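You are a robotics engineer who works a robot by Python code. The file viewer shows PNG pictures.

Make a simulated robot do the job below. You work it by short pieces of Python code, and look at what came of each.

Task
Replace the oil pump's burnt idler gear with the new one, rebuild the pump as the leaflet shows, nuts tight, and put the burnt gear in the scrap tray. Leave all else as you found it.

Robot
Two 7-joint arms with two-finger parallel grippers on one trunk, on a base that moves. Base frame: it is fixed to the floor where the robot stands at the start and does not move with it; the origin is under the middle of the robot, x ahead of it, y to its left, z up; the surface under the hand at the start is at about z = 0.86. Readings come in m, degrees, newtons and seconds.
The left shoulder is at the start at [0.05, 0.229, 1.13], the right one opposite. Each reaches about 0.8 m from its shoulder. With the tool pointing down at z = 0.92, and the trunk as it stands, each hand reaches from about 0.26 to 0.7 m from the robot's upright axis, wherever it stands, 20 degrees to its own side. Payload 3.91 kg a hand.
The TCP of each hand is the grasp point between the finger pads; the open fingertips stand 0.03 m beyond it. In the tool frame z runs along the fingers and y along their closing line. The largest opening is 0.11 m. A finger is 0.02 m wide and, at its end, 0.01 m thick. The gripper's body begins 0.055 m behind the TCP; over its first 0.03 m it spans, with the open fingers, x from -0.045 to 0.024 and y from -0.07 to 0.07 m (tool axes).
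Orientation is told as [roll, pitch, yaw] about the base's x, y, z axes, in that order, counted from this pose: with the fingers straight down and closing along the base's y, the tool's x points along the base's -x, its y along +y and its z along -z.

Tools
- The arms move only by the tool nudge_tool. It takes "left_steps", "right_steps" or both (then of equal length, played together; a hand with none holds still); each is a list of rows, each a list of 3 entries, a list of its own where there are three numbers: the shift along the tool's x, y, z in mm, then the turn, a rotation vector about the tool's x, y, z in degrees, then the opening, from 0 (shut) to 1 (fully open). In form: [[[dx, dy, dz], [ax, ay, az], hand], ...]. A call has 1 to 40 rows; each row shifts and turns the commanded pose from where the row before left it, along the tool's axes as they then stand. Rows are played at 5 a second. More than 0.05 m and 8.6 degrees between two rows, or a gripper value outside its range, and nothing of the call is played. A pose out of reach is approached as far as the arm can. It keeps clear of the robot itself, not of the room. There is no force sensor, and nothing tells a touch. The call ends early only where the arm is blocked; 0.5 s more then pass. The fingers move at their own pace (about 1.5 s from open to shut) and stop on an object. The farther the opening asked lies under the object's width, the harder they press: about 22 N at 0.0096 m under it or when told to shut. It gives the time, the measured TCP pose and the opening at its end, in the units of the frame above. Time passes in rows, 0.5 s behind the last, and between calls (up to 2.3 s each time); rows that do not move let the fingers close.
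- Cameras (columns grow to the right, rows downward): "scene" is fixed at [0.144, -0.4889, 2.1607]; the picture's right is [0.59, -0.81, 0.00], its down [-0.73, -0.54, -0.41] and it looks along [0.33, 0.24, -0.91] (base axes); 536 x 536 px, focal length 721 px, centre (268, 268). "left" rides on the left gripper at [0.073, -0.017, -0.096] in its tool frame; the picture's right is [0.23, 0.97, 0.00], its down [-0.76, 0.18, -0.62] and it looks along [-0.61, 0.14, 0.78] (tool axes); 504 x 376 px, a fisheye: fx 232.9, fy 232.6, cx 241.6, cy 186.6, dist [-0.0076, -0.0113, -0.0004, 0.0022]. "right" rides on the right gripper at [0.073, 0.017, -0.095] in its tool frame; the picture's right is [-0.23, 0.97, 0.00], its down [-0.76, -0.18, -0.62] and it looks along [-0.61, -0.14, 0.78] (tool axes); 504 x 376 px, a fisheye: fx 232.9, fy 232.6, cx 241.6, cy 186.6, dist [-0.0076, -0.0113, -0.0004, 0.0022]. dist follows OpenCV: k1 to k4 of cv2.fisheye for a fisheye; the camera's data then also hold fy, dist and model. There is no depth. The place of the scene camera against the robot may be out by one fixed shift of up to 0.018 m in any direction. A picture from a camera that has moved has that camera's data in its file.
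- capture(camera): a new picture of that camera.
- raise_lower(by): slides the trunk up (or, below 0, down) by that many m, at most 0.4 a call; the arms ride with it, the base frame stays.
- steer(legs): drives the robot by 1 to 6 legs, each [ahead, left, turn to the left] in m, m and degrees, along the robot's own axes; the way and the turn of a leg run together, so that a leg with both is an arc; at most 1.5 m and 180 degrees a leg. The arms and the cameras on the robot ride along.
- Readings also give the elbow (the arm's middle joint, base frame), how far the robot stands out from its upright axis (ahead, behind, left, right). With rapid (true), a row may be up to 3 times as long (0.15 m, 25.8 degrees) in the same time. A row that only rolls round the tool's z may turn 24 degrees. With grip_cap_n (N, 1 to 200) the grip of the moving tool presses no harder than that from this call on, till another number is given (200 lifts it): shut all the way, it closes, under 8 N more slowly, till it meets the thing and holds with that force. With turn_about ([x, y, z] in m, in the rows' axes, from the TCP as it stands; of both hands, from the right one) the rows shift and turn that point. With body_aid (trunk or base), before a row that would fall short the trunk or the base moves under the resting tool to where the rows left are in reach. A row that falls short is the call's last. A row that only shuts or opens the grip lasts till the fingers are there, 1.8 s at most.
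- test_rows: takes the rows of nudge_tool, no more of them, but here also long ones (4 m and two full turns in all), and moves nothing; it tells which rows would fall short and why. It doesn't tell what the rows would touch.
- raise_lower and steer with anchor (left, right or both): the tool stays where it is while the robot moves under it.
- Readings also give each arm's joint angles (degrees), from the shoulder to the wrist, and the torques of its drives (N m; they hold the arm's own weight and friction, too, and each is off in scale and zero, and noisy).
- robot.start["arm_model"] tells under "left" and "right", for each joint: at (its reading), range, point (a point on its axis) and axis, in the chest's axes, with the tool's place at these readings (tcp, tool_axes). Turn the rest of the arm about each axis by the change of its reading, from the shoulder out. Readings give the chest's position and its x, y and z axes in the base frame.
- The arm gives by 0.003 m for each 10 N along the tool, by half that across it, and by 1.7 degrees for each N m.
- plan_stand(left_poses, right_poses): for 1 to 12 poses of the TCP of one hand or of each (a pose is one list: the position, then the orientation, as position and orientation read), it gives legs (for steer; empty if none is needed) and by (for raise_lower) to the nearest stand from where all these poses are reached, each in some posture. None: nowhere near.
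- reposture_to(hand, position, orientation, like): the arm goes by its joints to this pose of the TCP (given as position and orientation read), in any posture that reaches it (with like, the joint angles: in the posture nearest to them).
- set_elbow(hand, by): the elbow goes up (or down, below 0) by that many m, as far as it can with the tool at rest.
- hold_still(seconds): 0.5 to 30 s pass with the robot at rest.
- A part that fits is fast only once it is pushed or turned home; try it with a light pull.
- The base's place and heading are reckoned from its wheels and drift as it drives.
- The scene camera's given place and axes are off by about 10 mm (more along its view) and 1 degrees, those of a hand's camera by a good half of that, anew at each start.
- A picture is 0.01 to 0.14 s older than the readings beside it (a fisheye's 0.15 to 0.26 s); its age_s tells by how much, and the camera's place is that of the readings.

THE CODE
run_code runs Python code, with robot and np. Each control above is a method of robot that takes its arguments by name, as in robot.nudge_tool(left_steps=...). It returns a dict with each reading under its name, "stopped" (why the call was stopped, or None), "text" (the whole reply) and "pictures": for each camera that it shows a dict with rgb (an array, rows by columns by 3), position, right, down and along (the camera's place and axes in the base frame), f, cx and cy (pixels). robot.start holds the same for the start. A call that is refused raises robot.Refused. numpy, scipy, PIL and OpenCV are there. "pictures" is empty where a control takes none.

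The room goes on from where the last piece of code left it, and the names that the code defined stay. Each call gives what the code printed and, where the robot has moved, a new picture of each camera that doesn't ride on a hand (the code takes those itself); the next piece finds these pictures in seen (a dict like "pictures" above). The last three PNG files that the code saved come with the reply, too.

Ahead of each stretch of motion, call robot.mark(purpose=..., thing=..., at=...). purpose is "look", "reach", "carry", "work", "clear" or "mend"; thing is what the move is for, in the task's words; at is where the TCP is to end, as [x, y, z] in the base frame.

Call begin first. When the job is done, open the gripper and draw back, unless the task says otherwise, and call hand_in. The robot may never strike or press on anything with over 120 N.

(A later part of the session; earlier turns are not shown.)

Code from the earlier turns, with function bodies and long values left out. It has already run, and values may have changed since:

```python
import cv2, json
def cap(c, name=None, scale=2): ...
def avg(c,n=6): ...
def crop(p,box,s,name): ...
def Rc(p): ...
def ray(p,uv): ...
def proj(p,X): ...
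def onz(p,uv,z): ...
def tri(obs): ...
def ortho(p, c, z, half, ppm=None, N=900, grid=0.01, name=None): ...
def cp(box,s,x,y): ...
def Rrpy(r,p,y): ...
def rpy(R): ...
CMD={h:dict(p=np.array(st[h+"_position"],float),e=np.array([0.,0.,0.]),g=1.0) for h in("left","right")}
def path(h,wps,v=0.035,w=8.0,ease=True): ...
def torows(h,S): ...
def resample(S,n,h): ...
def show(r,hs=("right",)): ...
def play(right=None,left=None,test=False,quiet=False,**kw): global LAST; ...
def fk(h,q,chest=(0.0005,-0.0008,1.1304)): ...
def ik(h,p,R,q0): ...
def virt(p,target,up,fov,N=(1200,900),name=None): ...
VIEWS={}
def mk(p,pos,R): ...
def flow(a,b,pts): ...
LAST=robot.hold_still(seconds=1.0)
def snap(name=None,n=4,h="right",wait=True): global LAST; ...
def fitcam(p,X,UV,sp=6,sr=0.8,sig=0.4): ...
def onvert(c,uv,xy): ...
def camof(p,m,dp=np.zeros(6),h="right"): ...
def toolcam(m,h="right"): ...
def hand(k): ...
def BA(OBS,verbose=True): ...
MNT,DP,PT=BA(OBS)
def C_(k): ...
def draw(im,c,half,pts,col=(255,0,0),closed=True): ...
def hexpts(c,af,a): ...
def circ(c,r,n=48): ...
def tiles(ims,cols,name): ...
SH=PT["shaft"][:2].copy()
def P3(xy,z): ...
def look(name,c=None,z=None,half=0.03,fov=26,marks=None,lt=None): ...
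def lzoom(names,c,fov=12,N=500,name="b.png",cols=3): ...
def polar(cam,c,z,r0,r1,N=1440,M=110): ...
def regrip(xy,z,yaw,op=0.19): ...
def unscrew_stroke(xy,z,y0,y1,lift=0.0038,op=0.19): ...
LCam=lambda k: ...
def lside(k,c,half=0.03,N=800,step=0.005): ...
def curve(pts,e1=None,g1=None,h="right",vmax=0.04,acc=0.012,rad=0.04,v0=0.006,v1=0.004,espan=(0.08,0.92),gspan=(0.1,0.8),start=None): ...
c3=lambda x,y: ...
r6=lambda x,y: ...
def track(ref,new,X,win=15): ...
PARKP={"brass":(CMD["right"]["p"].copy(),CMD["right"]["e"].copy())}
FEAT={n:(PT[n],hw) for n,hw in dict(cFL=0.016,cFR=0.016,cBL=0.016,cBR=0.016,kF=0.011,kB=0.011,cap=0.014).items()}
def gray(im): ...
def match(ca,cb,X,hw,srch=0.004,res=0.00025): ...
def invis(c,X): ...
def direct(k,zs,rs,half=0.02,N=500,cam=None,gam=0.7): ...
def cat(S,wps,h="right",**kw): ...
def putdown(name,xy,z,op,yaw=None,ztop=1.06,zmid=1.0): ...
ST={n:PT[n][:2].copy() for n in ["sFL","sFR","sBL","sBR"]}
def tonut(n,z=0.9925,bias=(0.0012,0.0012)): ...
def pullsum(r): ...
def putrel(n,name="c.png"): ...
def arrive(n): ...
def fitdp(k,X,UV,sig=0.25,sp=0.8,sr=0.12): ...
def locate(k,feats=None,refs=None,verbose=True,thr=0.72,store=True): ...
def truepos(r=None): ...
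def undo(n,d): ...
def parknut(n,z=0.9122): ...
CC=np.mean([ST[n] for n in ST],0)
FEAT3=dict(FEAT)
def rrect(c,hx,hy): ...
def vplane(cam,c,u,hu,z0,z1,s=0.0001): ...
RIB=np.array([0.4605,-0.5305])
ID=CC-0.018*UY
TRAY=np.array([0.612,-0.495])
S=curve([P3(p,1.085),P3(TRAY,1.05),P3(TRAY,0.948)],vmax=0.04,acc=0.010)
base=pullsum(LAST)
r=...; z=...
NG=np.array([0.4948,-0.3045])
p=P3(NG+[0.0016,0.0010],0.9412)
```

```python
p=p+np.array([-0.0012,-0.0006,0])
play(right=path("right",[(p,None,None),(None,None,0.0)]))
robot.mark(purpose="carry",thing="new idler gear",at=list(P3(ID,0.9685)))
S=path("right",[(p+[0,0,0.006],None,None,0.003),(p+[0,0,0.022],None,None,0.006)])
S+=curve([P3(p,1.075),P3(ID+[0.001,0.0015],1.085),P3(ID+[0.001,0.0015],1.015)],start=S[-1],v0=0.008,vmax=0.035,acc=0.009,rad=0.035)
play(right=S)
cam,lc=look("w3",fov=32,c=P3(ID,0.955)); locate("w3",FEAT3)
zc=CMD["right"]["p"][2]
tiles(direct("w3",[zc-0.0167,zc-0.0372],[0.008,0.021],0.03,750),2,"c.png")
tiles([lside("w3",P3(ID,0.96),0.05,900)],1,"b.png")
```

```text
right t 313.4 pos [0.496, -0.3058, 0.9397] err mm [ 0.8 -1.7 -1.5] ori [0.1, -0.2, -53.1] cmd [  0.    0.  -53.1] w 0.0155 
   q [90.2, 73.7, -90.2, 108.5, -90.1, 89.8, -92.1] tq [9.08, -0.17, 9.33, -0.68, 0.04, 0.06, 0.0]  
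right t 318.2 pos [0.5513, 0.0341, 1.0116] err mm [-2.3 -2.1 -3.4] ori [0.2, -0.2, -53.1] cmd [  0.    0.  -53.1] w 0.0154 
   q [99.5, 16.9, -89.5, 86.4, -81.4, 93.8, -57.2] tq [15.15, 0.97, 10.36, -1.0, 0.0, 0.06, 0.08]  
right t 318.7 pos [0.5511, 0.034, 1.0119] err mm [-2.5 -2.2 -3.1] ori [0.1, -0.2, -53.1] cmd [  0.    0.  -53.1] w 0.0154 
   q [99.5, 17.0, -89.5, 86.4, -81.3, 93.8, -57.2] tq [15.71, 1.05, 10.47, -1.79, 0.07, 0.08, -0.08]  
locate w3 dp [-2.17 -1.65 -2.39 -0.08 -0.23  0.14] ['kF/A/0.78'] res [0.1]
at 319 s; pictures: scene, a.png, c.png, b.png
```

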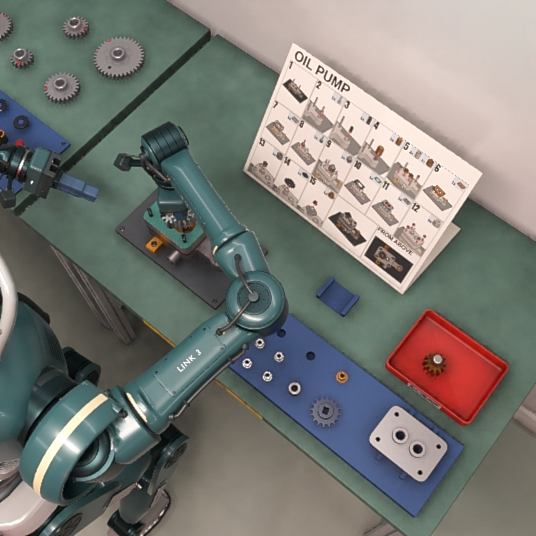

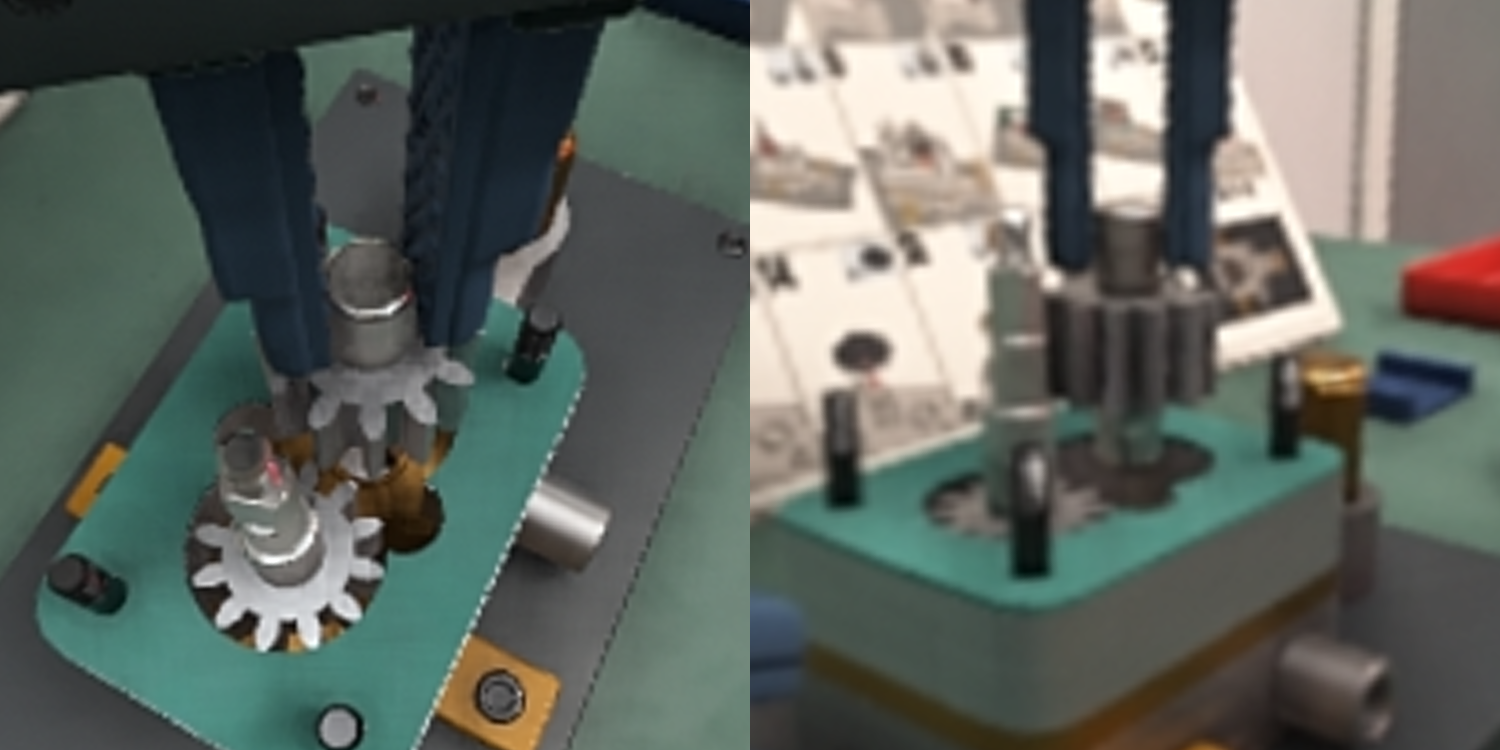

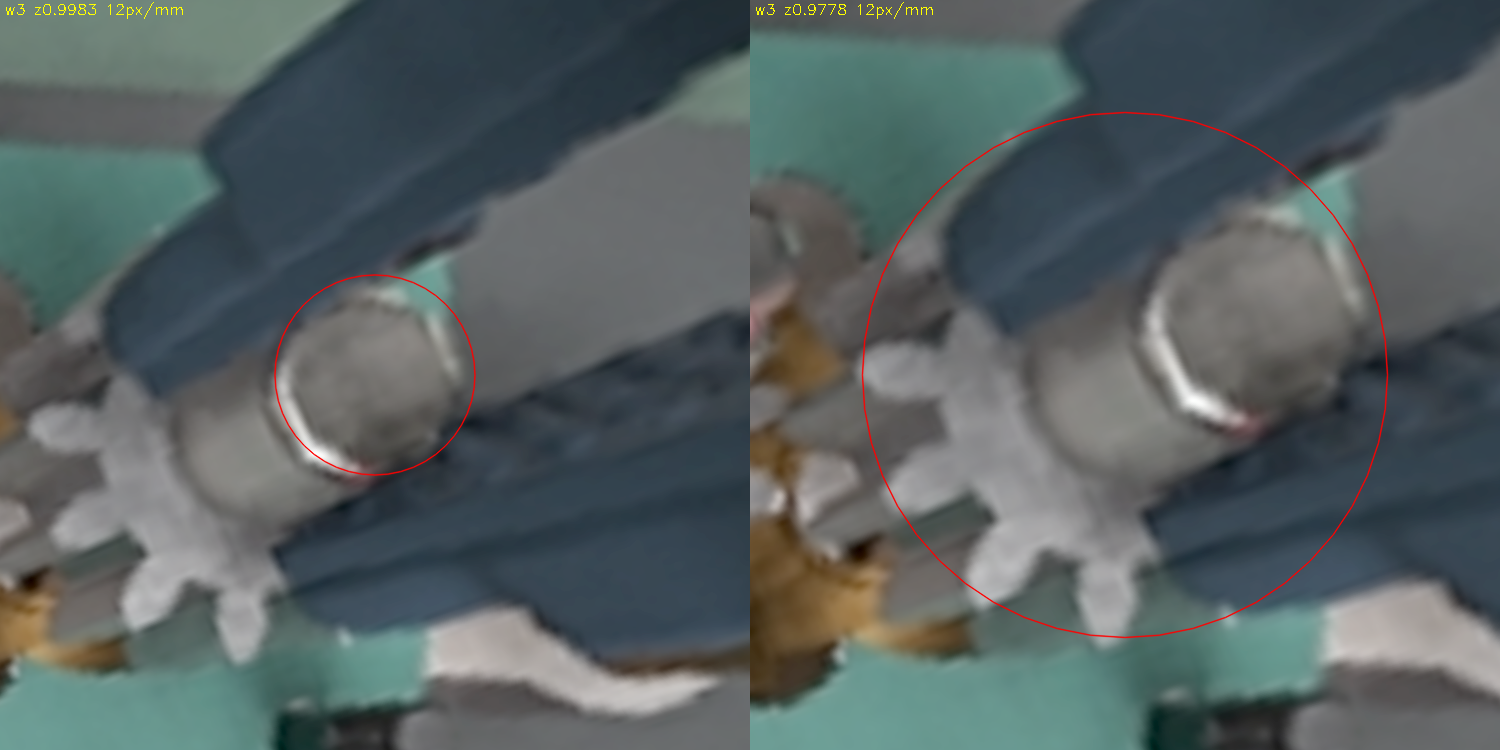

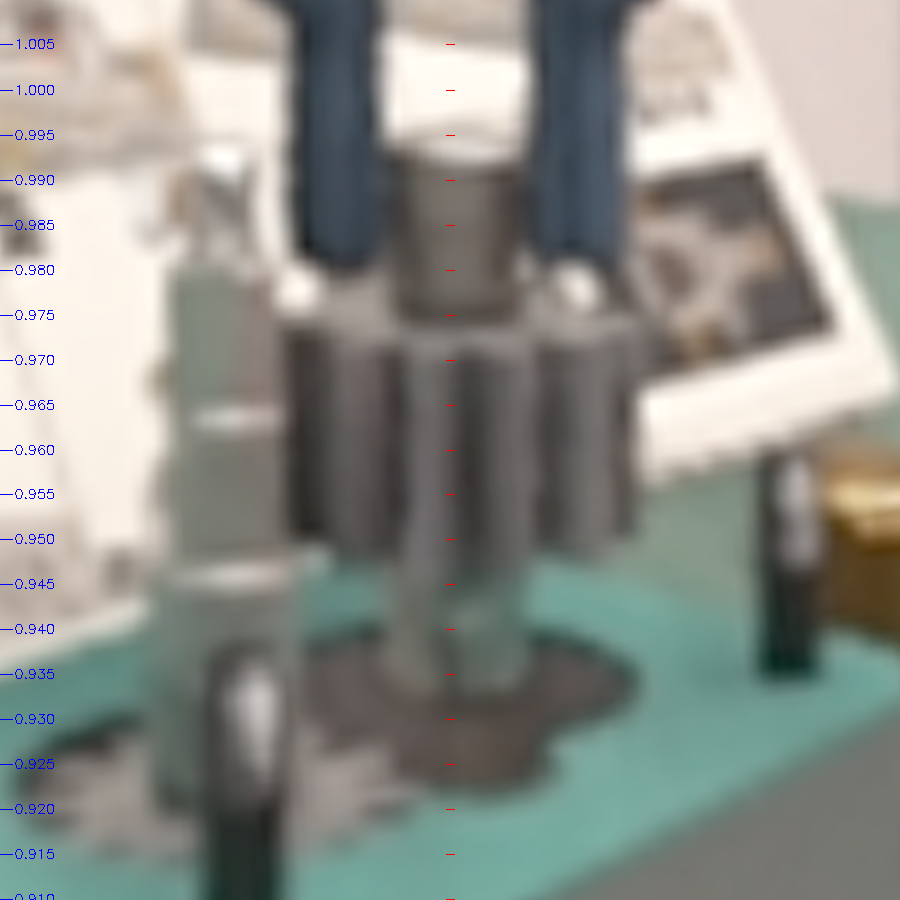

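```python
ims=[]
for k in ["i1","i4","w3"]:
    for n in ["sFL","sBL","sFR","sBR","kF"]:
        im=ortho(C_(k),PT[n],PT[n][2],0.0075,N=300,grid=0); im=(255*(im/255.)**0.6).astype(np.uint8); draw(im,PT[n],0.0075,circ(PT[n],0.0033)); cv2.putText(im,n+" "+k,(4,14),0,0.5,(255,255,0),1); ims.append(im)
tiles(ims,5,"a.png")
ims=[]
for k in ["i4","w3"]:
    im=ortho(C_(k),CC,0.931,0.045,N=750,grid=0.01); draw(im,CC,0.045,circ(ID,0.0215)); draw(im,CC,0.045,circ(SH,0.021)); ims.append(im)
tiles(ims,2,"b.png")
def hc(k): return camof(VIEWS[k],MNT["right"])
tiles([polar(C_("i1"),SH,0.931,0.012,0.024),polar(C_("w3"),SH,0.931,0.012,0.024),polar(C_("i1"),ID,0.931,0.012,0.024),polar(hc("w3"),VIEWS["w3"]["cmd_p"],zc-0.0372,0.012,0.024)],1,"c.png")
```

```text
at 319 s; pictures: a.png, b.png, c.png
```

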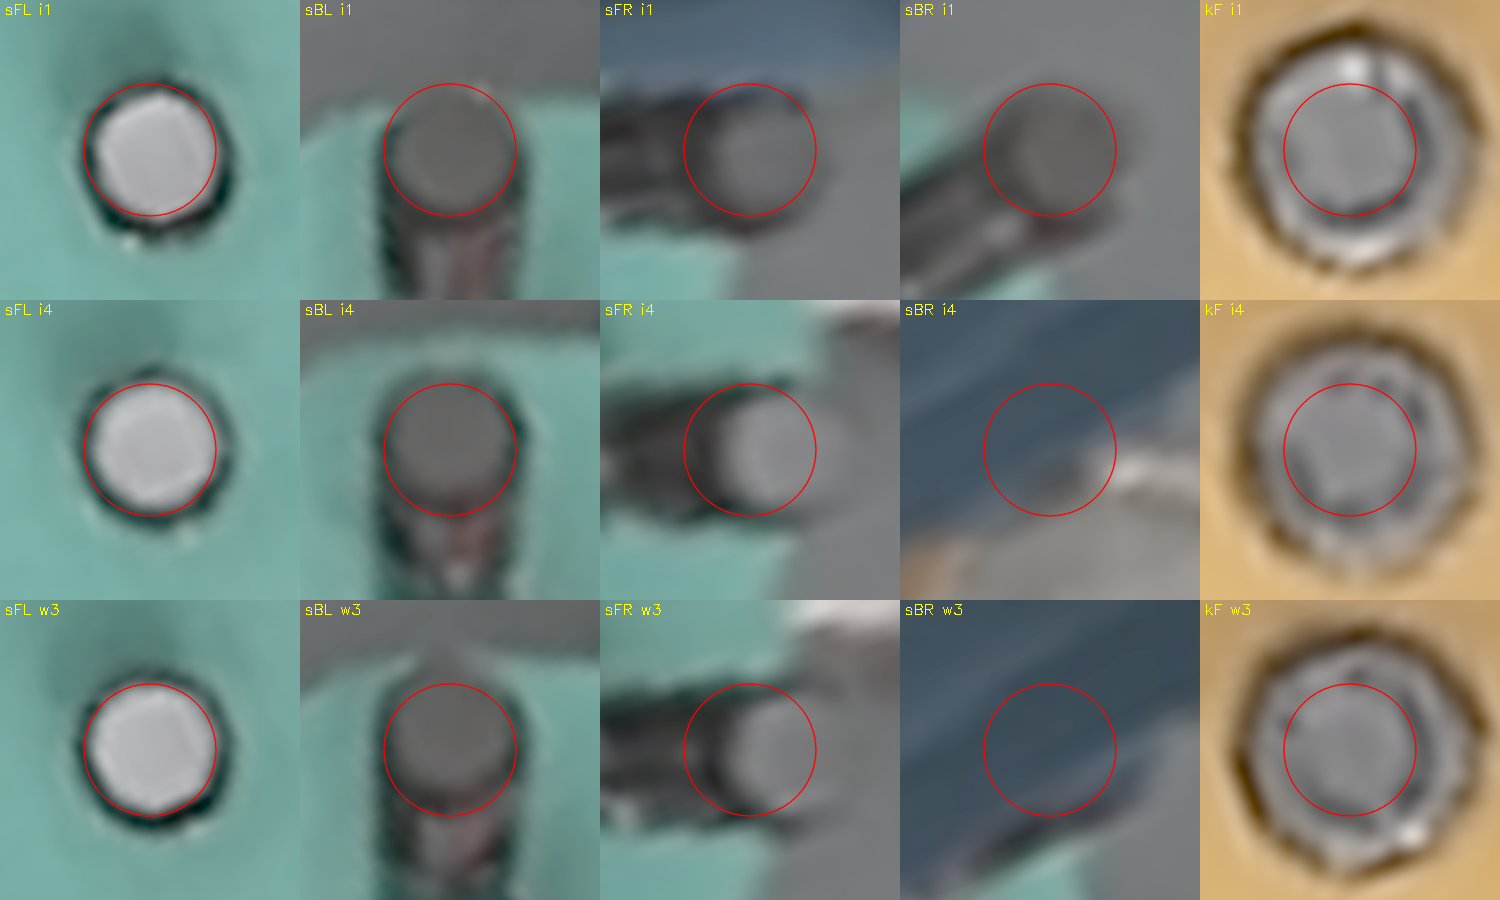

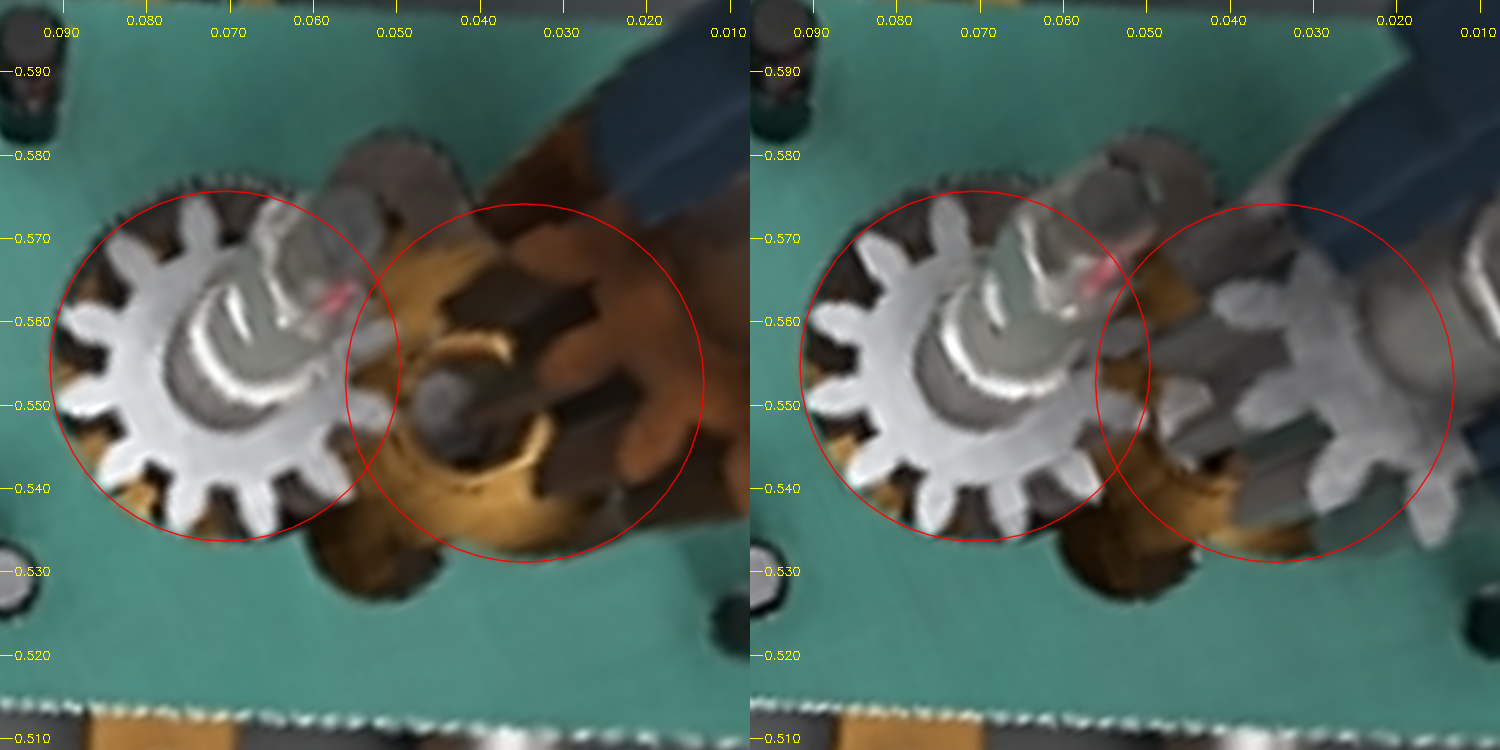

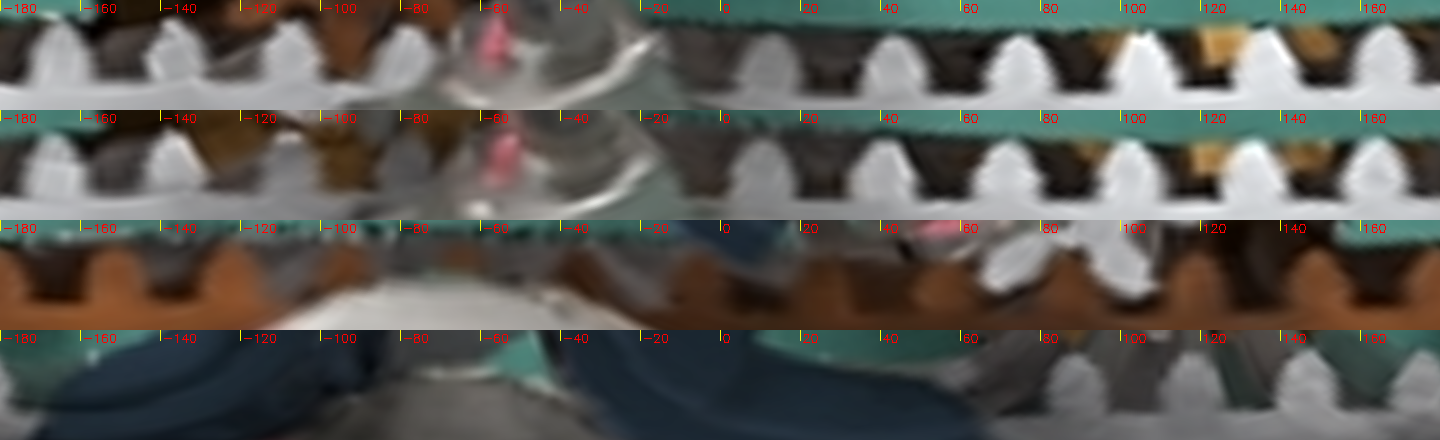

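```python
FEAT4=dict(FEAT); FEAT4.update({n:(PT[n],0.0055) for n in ["sFL","sFR","sBL","sBR"]})
# sharpen the reference views with the stud tops picked above (20 px per mm)
def refit(k,off,extra=()):
    c=C_(k); X=np.array([PT[n] for n in off]); Y=np.array([PT[n]+np.array([-(v[1]-150),-(v[0]-150),0])/20000 for n,v in off.items()])
    d,res=fitdp(k,X,proj(c,Y),sig=0.2,sp=1.2); print(k,DP[k].round(2),"->",d.round(2),np.linalg.norm(res,axis=1).round(1)); DP[k]=d
refit("i1",dict(sFL=(156,156),sBL=(152,150),sFR=(165,158),sBR=(168,152),kF=(158,150)))
refit("i4",dict(sFL=(153,146),sBL=(150,138),sFR=(180,150),kF=(158,152)))
REF4=["i1","i4"]
locate("w3",FEAT4,REF4); locate("i2",FEAT4,REF4); locate("i3",FEAT4,REF4)
def handpos(k): return VIEWS[k]["cmd_p"]+DP[k][:3]/1000
print(handpos("w3"),handpos("i2"),handpos("i3"),handpos("i4"),ID)
GOFF=np.array([-0.0009,0.0006])
p=CMD["right"]["p"].copy(); p[:2]+=ID-(handpos("w3")[:2]+GOFF); p[2]=0.9990; print(p)
play(right=path("right",[(p+[0,0,0.005],None,None,0.006),(p,None,None,0.003)]))
cam,lc=look("w4",fov=26,c=P3(ID,0.945)); locate("w4",FEAT4,REF4); print("gear off",(handpos("w4")[:2]+GOFF-ID)*1000,handpos("w4"))
tiles([lside("w4",P3(ID,0.945),0.035,800)],1,"b.png")
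```

```text
i1 [-1.6  -1.69 -1.78  0.12  0.01  0.07] -> [-1.15 -1.45 -2.59  0.16  0.14  0.08] [0.1 0.3 0.1 0.2 0.3]
i4 [-0.83 -0.67 -0.34 -0.11 -0.12  0.07] -> [-0.88 -0.67 -2.54 -0.02 -0.13  0.05] [0.2 0.3 0.2 0.1]
locate w3 dp [-2.17 -1.63 -5.13 -0.03 -0.23  0.2 ] ['cFR/i4/0.83', 'cBL/i4/0.87', 'kF/i1/0.91', 'kB/i1/0.90', 'sFL/i1/0.97', 'sFR/i4/0.92', 'sBL/i1/0.94'] res [0.1 0.2 0.1 0.1 0.2 0.2 0.3]
locate i2 dp [-0.86 -1.2  -1.7  -0.06 -0.09  0.02] ['cFR/i4/0.73', 'cBL/i1/0.87', 'kF/i1/0.94', 'sFL/i1/0.97', 'sBL/i4/0.85'] res [0.1 0.1 0.2 0.  0.1]
locate i3 dp [-1.64 -0.88 -2.5  -0.01 -0.12  0.07] ['cFR/i1/0.81', 'cBL/i1/0.90', 'kF/i1/0.95', 'sFL/i1/0.95', 'sBL/i1/0.88'] res [0.2 0.1 0.  0.1 0.1]
[0.5515 0.0345 1.0099] [0.5528 0.0347 0.9678] [0.552 0.035 0.98 ] [0.5528 0.0352 1.029 ] [0.5526 0.0347]
[0.5557 0.0357 0.999 ]
right t 319.6 pos [0.5554, 0.0319, 0.996] err mm [-0.3 -3.8 -3. ] ori [0.1, -0.2, -53.1] cmd [  0.    0.  -53.1] w 0.0154 
   q [98.2, 17.2, -90.3, 86.3, -82.6, 92.6, -57.6] tq [15.43, 0.34, 10.41, -1.18, 0.03, 0.02, 0.03]  
right t 320.1 pos [0.5552, 0.0323, 0.9958] err mm [-0.5 -3.4 -3.2] ori [0.2, -0.2, -53.1] cmd [  0.    0.  -53.1] w 0.0154 
   q [98.1, 17.1, -90.3, 86.3, -82.6, 92.5, -57.6] tq [15.16, 0.61, 10.06, -1.52, -0.03, -0.02, -0.04]  
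locate w4 dp [-1.2  -2.69 -2.84 -0.07 -0.2   0.14] ['cFR/i1/0.79', 'cBL/i1/0.88', 'kF/i1/0.94', 'kB/i1/0.80', 'cap/i4/0.84', 'sFL/i4/0.95', 'sFR/i1/0.87', 'sBL/i1/0.96'] res [0.2 0.  0.1 0.4 0.8 0.1 0.1 0.1]
gear off [ 0.9655 -1.0561] [0.5545 0.033  0.9962]
at 320 s; pictures: scene, a.png, b.png
```

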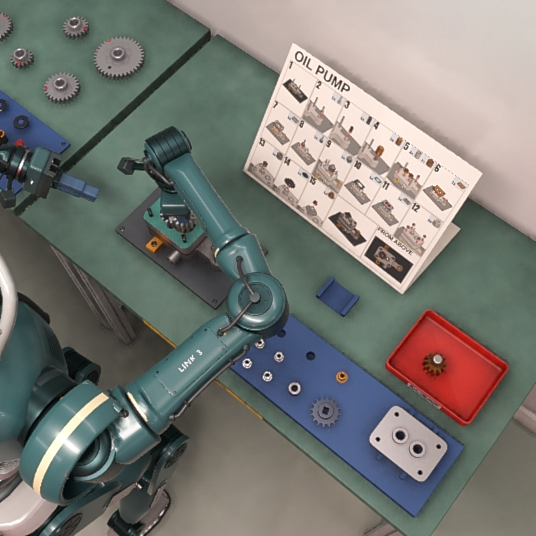

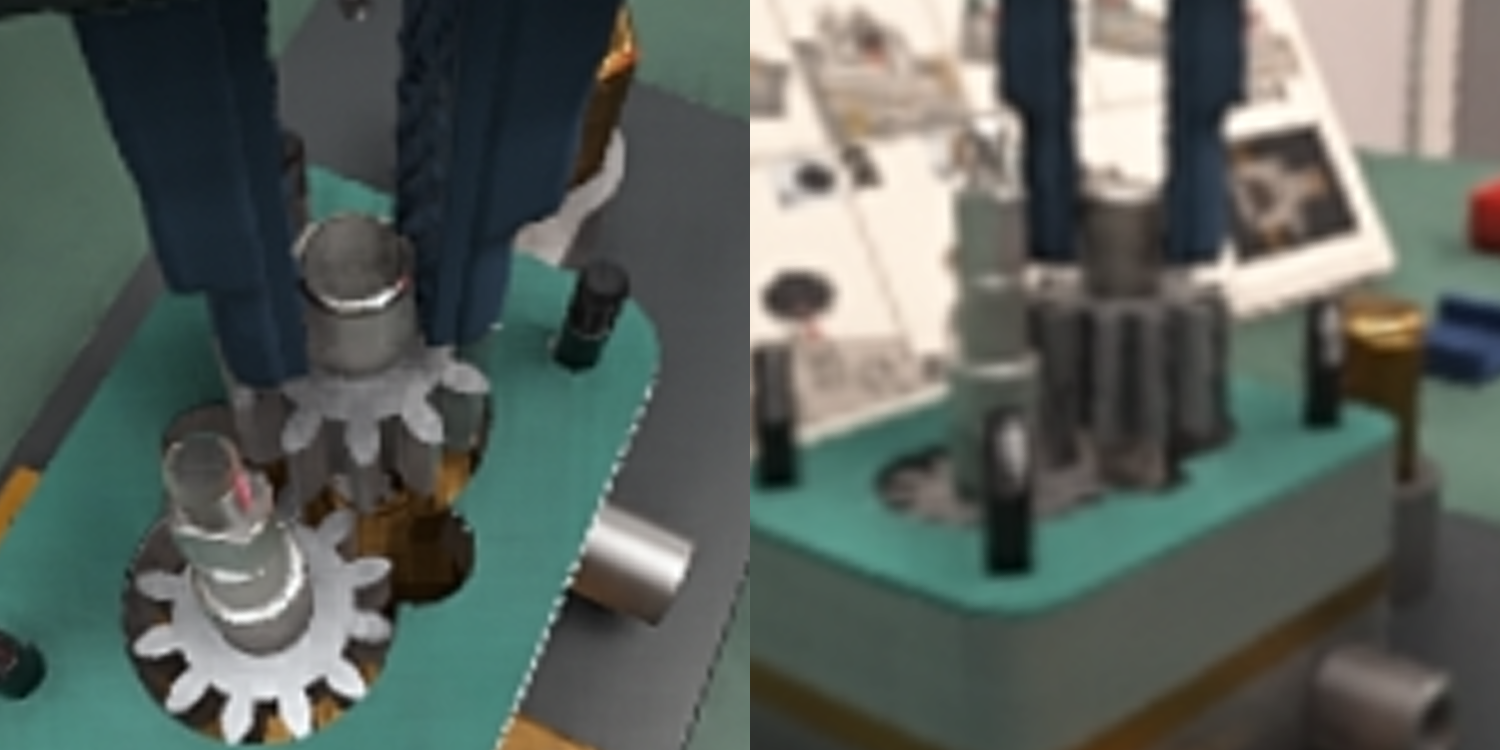

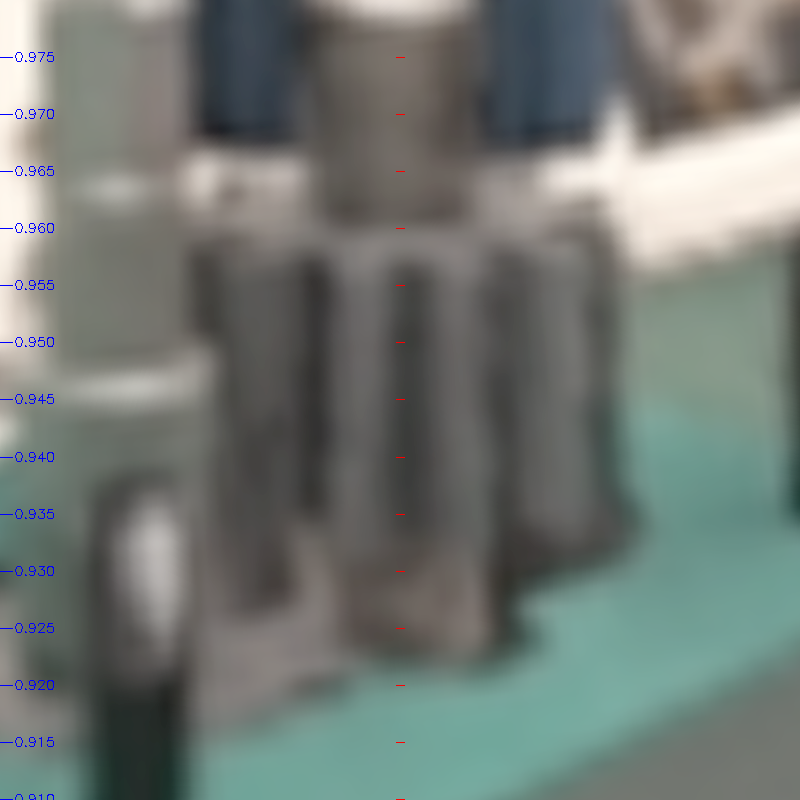

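```python
p=CMD["right"]["p"]+np.array([-0.0009,0.0010,0])
play(right=path("right",[(p,None,None)]),quiet=True)
snap("w5"); show(LAST); locate("w5",FEAT4,REF4); print("gear off",(handpos("w5")[:2]+GOFF-ID)*1000,handpos("w5"))
```

```text
right t 321.1 pos [0.5534, 0.0347, 0.9962] err mm [-1.4 -2.  -2.8] ori [0.2, -0.2, -53.1] cmd [  0.    0.  -53.1] w 0.0154 
   q [98.1, 17.0, -90.3, 86.4, -82.6, 92.5, -57.4] tq [15.51, 0.58, 10.41, -1.4, 0.05, 0.06, -0.02]  
locate w5 dp [-0.96 -2.42 -3.16 -0.03 -0.22  0.15] ['cFR/i1/0.80', 'cBL/i4/0.91', 'kF/i4/0.91', 'kB/i1/0.81', 'cap/i4/0.88', 'sFL/i4/0.98', 'sFR/i1/0.85', 'sBL/i1/0.96'] res [0.3 0.3 0.1 0.4 0.4 0.2 0.1 0.2]
gear off [0.3034 0.2136] [0.5538 0.0343 0.9958]
at 321 s; pictures: scene
```

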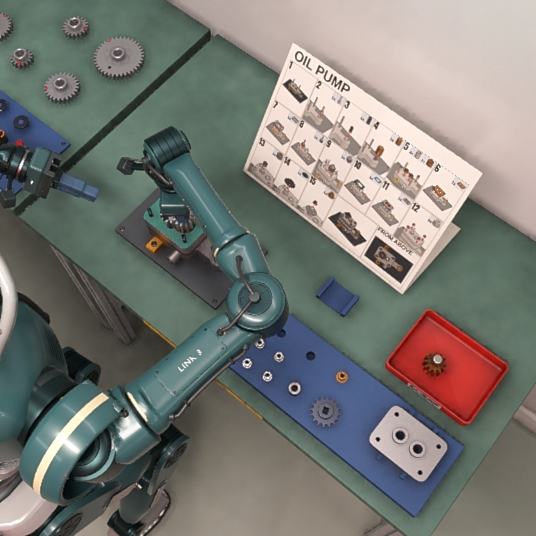

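```python
robot.mark(purpose="work",thing="new idler gear",at=list(P3(ID,0.968)))
p=CMD["right"]["p"]+np.array([0,0,-0.008]); r=play(right=path("right",[(p,None,None,0.002)])); print(truepos(),pullsum(r))
if pullsum(r)>23.0:
    p=p+np.array([0,0,-0.008]); r=play(right=path("right",[(p,None,None,0.002)])); print(truepos(),pullsum(r))
cam,lc=look("w6",fov=26,c=P3(ID,0.94)); locate("w6",FEAT4,REF4); print("gear off",(handpos("w6")[:2]+GOFF-ID)*1000,handpos("w6"))
```

```text
right t 322.2 pos [0.5539, 0.0351, 0.9889] err mm [-0.9 -1.6 -2.1] ori [0.2, -0.2, -53.1] cmd [  0.    0.  -53.1] w 0.0154 
   q [97.5, 17.1, -90.7, 86.8, -83.2, 91.8, -57.1] tq [15.21, 0.56, 10.5, -1.28, 0.01, 0.04, -0.02]  
[0.5539 0.0352 0.9895] 25.71
right t 323.4 pos [0.5534, 0.0334, 0.9788] err mm [-1.4 -3.3 -4.2] ori [0.1, -0.2, -53.1] cmd [  0.    0.  -53.1] w 0.0154 
   q [96.7, 17.1, -91.2, 87.0, -83.9, 91.1, -57.0] tq [15.08, 0.9, 10.62, -1.15, 0.02, -0.04, 0.0]  
[0.5534 0.0335 0.9794] 25.7
right t 323.9 pos [0.5534, 0.0334, 0.9789] err mm [-1.4 -3.3 -4.1] ori [0.1, -0.2, -53.1] cmd [  0.    0.  -53.1] w 0.0154 
   q [96.7, 17.1, -91.2, 87.0, -83.9, 91.1, -57.0] tq [15.77, 0.62, 10.5, -1.38, 0.06, 0.03, -0.01]  
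locate w6 dp [-1.48 -2.05 -2.59 -0.13 -0.24  0.25] ['cBL/i4/0.88', 'kF/i1/0.92', 'cap/i4/0.74', 'sFL/i1/0.97', 'sBL/i1/0.92'] res [0.1 0.2 0.9 0.1 0.3]
gear off [-0.2087  0.582 ] [0.5533 0.0346 0.9804]
at 324 s; pictures: scene, a.png
```

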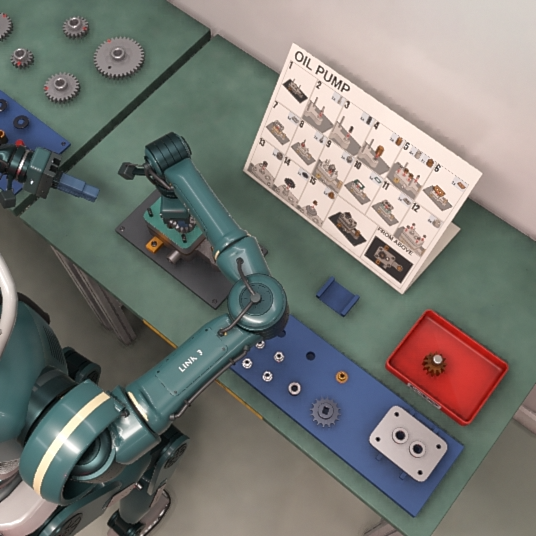

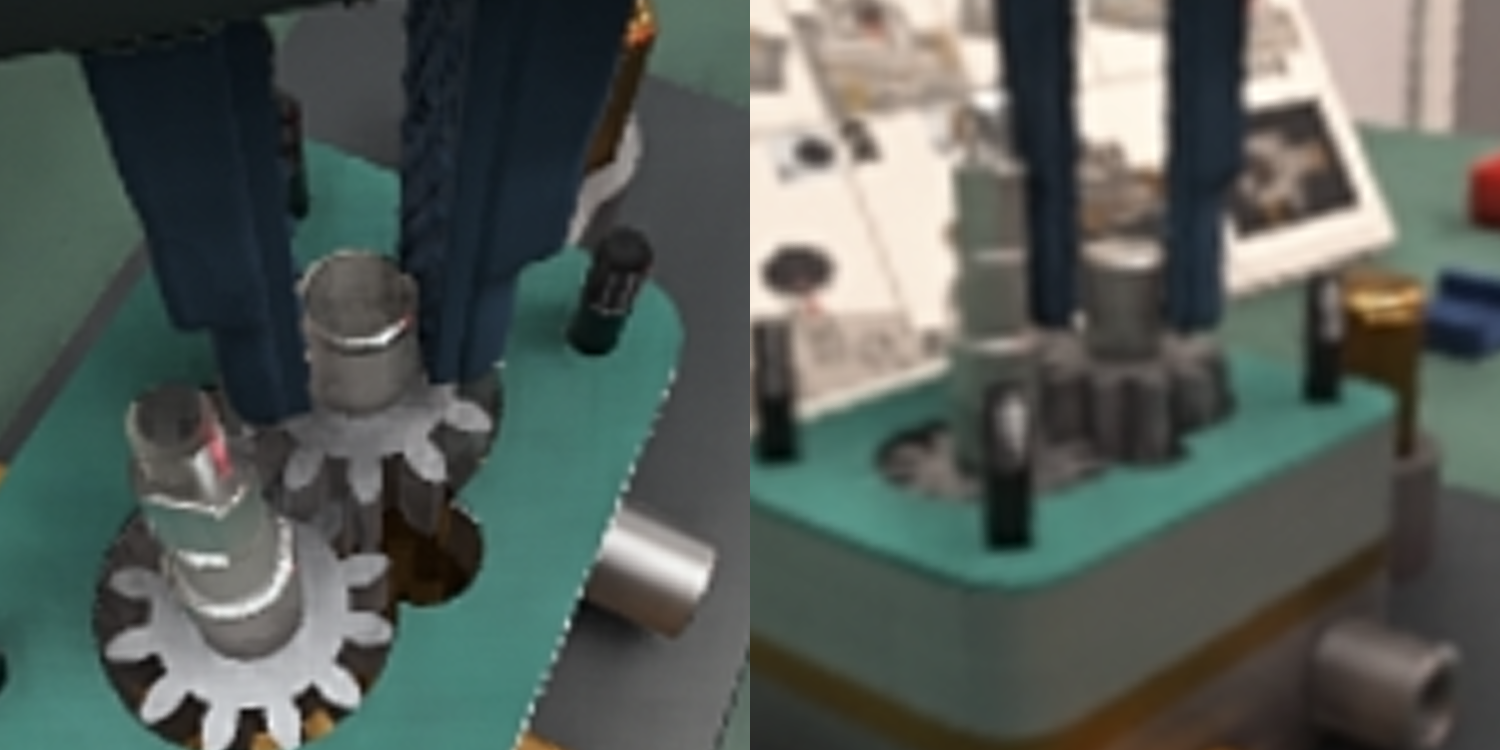

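```python
p=CMD["right"]["p"].copy(); p[2]=0.9670; r=play(right=path("right",[(p,None,None,0.0025)])); print(truepos(),pullsum(r))
cam,lc=look("w7",fov=26,c=P3(ID,0.94)); locate("w7",FEAT4,REF4); print("gear off",(handpos("w7")[:2]+GOFF-ID)*1000,handpos("w7"),pullsum(LAST))
tiles([lside(k,P3(ID,0.945),0.035,750) for k in ("i2","w7")],2,"b.png")
```

```text
right t 325.4 pos [0.5536, 0.0337, 0.9672] err mm [-1.2 -3.   0.2] ori [0.0, -0.3, -53.1] cmd [  0.    0.  -53.1] w 0.0154 
   q [95.5, 16.9, -92.0, 87.0, -85.0, 90.1, -56.9] tq [12.84, -0.8, 8.89, -1.16, 0.09, -0.71, -0.03]  
[0.5536 0.0338 0.9678] 21.73
right t 325.9 pos [0.5536, 0.0337, 0.9672] err mm [-1.2 -3.   0.2] ori [0.0, -0.3, -53.1] cmd [  0.    0.  -53.1] w 0.0154 
   q [95.5, 16.9, -92.0, 86.9, -85.0, 90.2, -56.9] tq [13.28, -0.9, 9.37, -0.92, 0.09, -0.72, -0.01]  
locate w7 dp [-1.39 -1.88  0.08 -0.26 -0.17  0.14] ['cBL/i1/0.90', 'kF/i1/0.92', 'sFL/i4/0.95', 'sBL/i4/0.85'] res [0.  0.  0.1 0.1]
gear off [-0.1238  0.75  ] [0.5534 0.0348 0.9671] 22.65
at 326 s; pictures: scene, a.png, b.png
```

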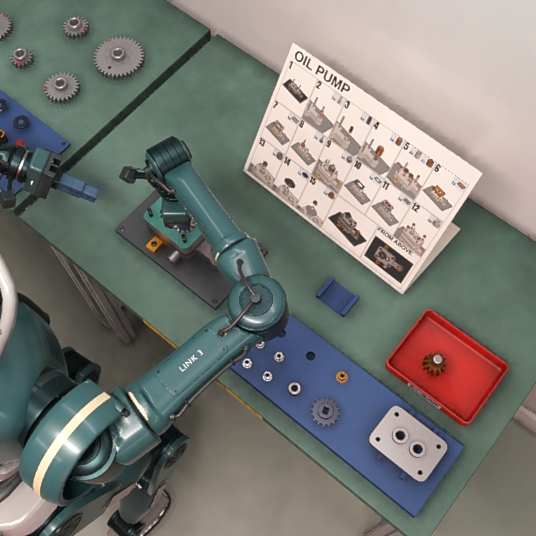

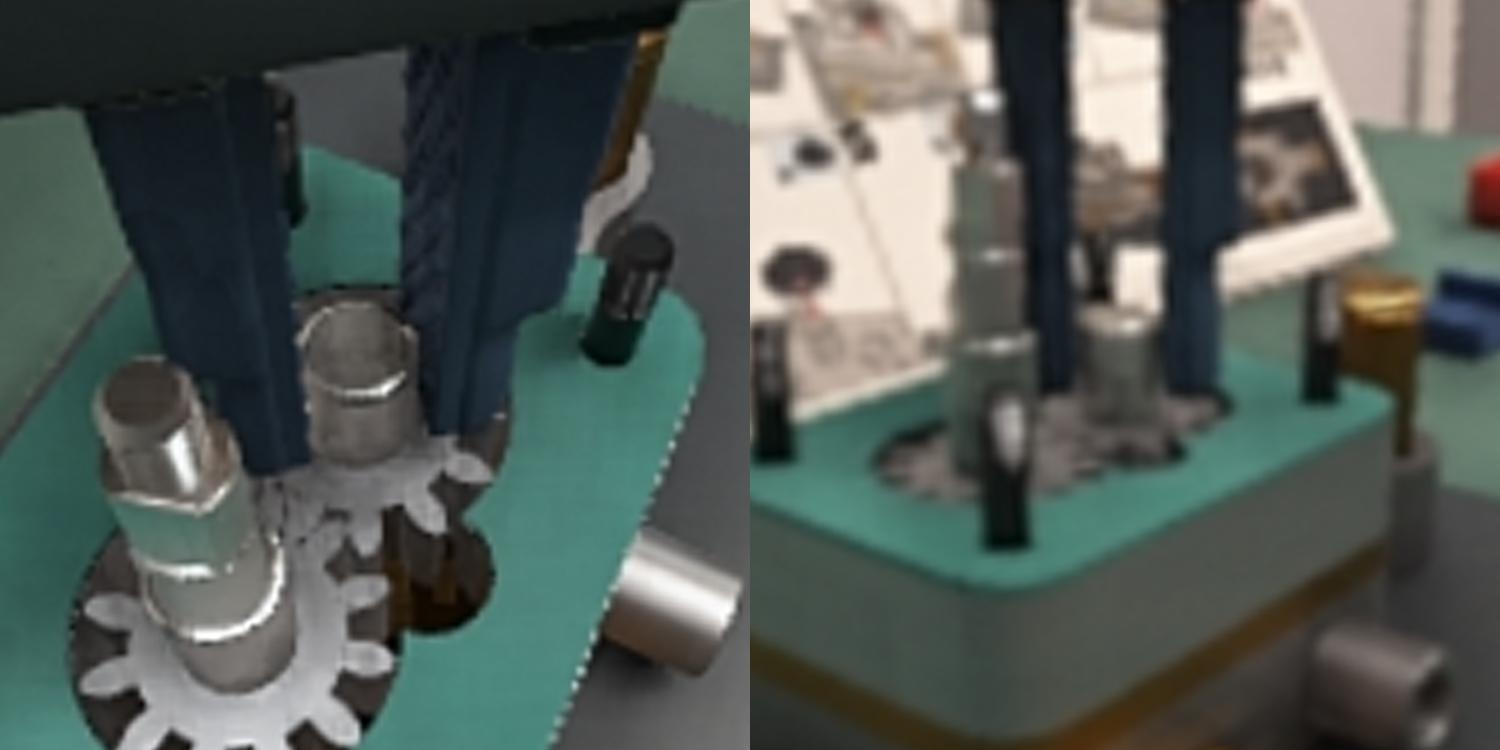

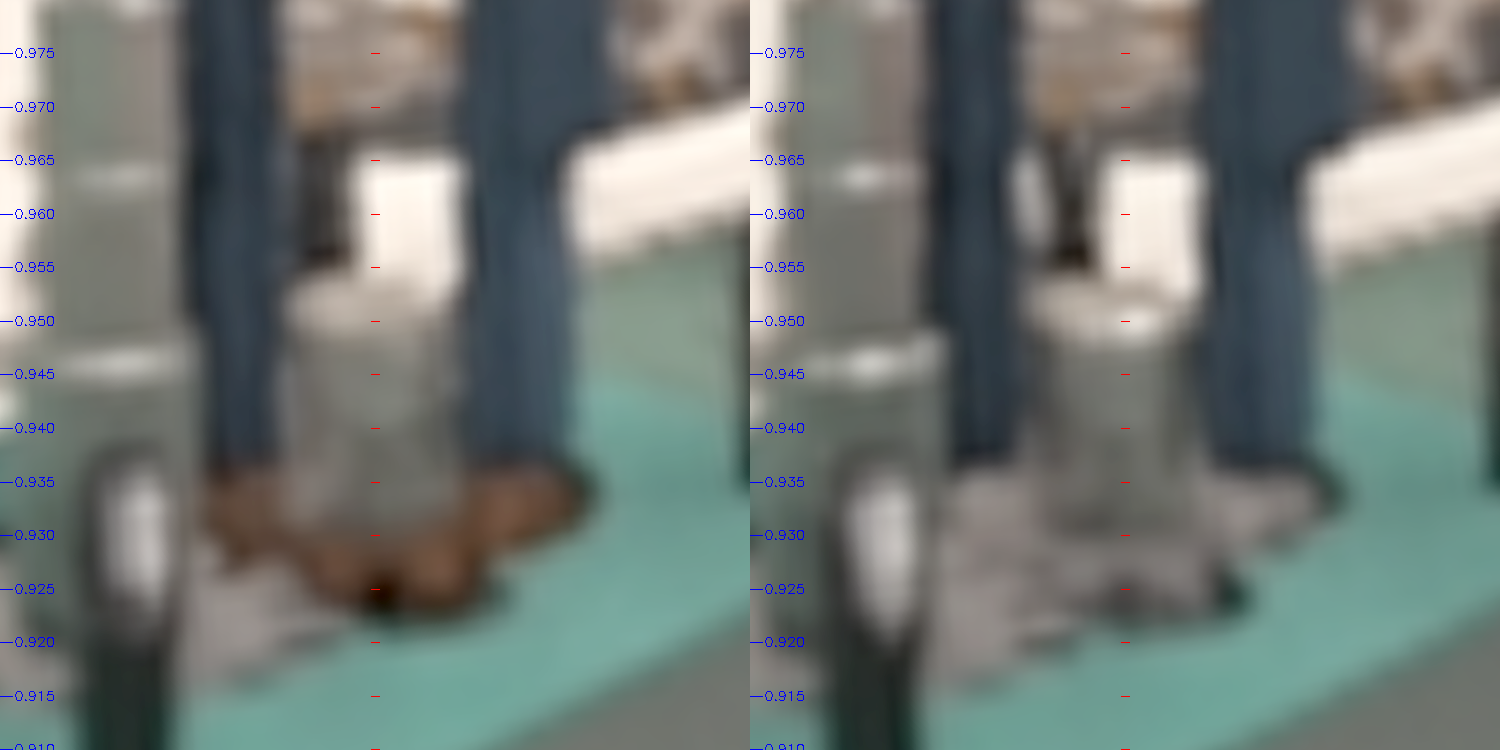

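```python
robot.mark(purpose="clear",thing="new idler gear",at=list(P3(ID,1.003)))
p=CMD["right"]["p"].copy()
play(right=path("right",[(p+[0,0,0.001],None,None),(None,None,0.27),(p+[0,0,0.008],None,None,0.004),(p+[0,0,0.040],None,None,0.012)]),quiet=True)
snap("w8"); locate("w8",FEAT4,REF4)
tiles([ortho(C_(k),CC,0.931,0.06,N=750,grid=0.01) for k in ("i1","w8")],2,"a.png")
pc,ec=PARKP["cover"]
robot.mark(purpose="reach",thing="pump cover",at=list(P3(RIB,0.923)))
play(right=curve([P3(p,1.075),P3(pc,1.03),P3(pc,0.950)],e1=ec,g1=0.88,gspan=(0.25,0.75),v0=0.01))
snap("d1"); show(LAST); print(truepos())
def covertiles(ks,zs,name):
    ims=[]
    for k,z in zip(ks,zs):
        cm=VIEWS[k]["cmd_p"]; im=ortho(hc(k),cm,z,0.065,N=750,grid=0); draw(im,cm,0.065,rrect(cm,0.042,0.058))
        for n in ST: draw(im,cm,0.065,circ(cm[:2]+ST[n]-CC,0.0045))
        cv2.putText(im,k,(4,14),0,0.5,(255,255,0),1); ims.append(im)
    tiles(ims,2,name)
covertiles(["c4","d1"],[VIEWS["c4"]["cmd_p"][2]-0.0203,0.9024],"b.png")
```

```text
locate w8 dp [-1.86 -1.39 -3.69  0.14  0.12  0.15] ['cFR/i1/0.80', 'cBL/i4/0.90', 'kF/i1/0.93', 'kB/i1/0.94', 'sFL/i4/0.98', 'sFR/i1/0.94', 'sBL/i1/0.95', 'sBR/i1/0.96'] res [0.1 0.3 0.1 0.3 0.1 0.1 0.3 0.1]
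right t 332.8 pos [0.4591, -0.5329, 0.9454] err mm [-1.4 -2.4 -4.6] ori [0.0, -0.3, -93.0] cmd [  0.    0.  -93.1] w 0.0964 
   q [89.3, 87.6, -88.9, 81.1, -90.4, 90.5, -93.4] tq [6.36, 0.73, 9.25, -0.29, 0.08, 0.03, 0.0]  
right t 333.3 pos [0.4591, -0.5327, 0.9458] err mm [-1.4 -2.2 -4.2] ori [0.0, -0.3, -93.0] cmd [  0.    0.  -93.1] w 0.0964 
   q [89.4, 87.6, -88.9, 81.2, -90.4, 90.5, -93.4] tq [7.08, 0.84, 9.36, -0.52, 0.03, 0.12, -0.01]  
[ 0.4591 -0.5326  0.9464]
at 333 s; pictures: scene, a.png, b.png
```

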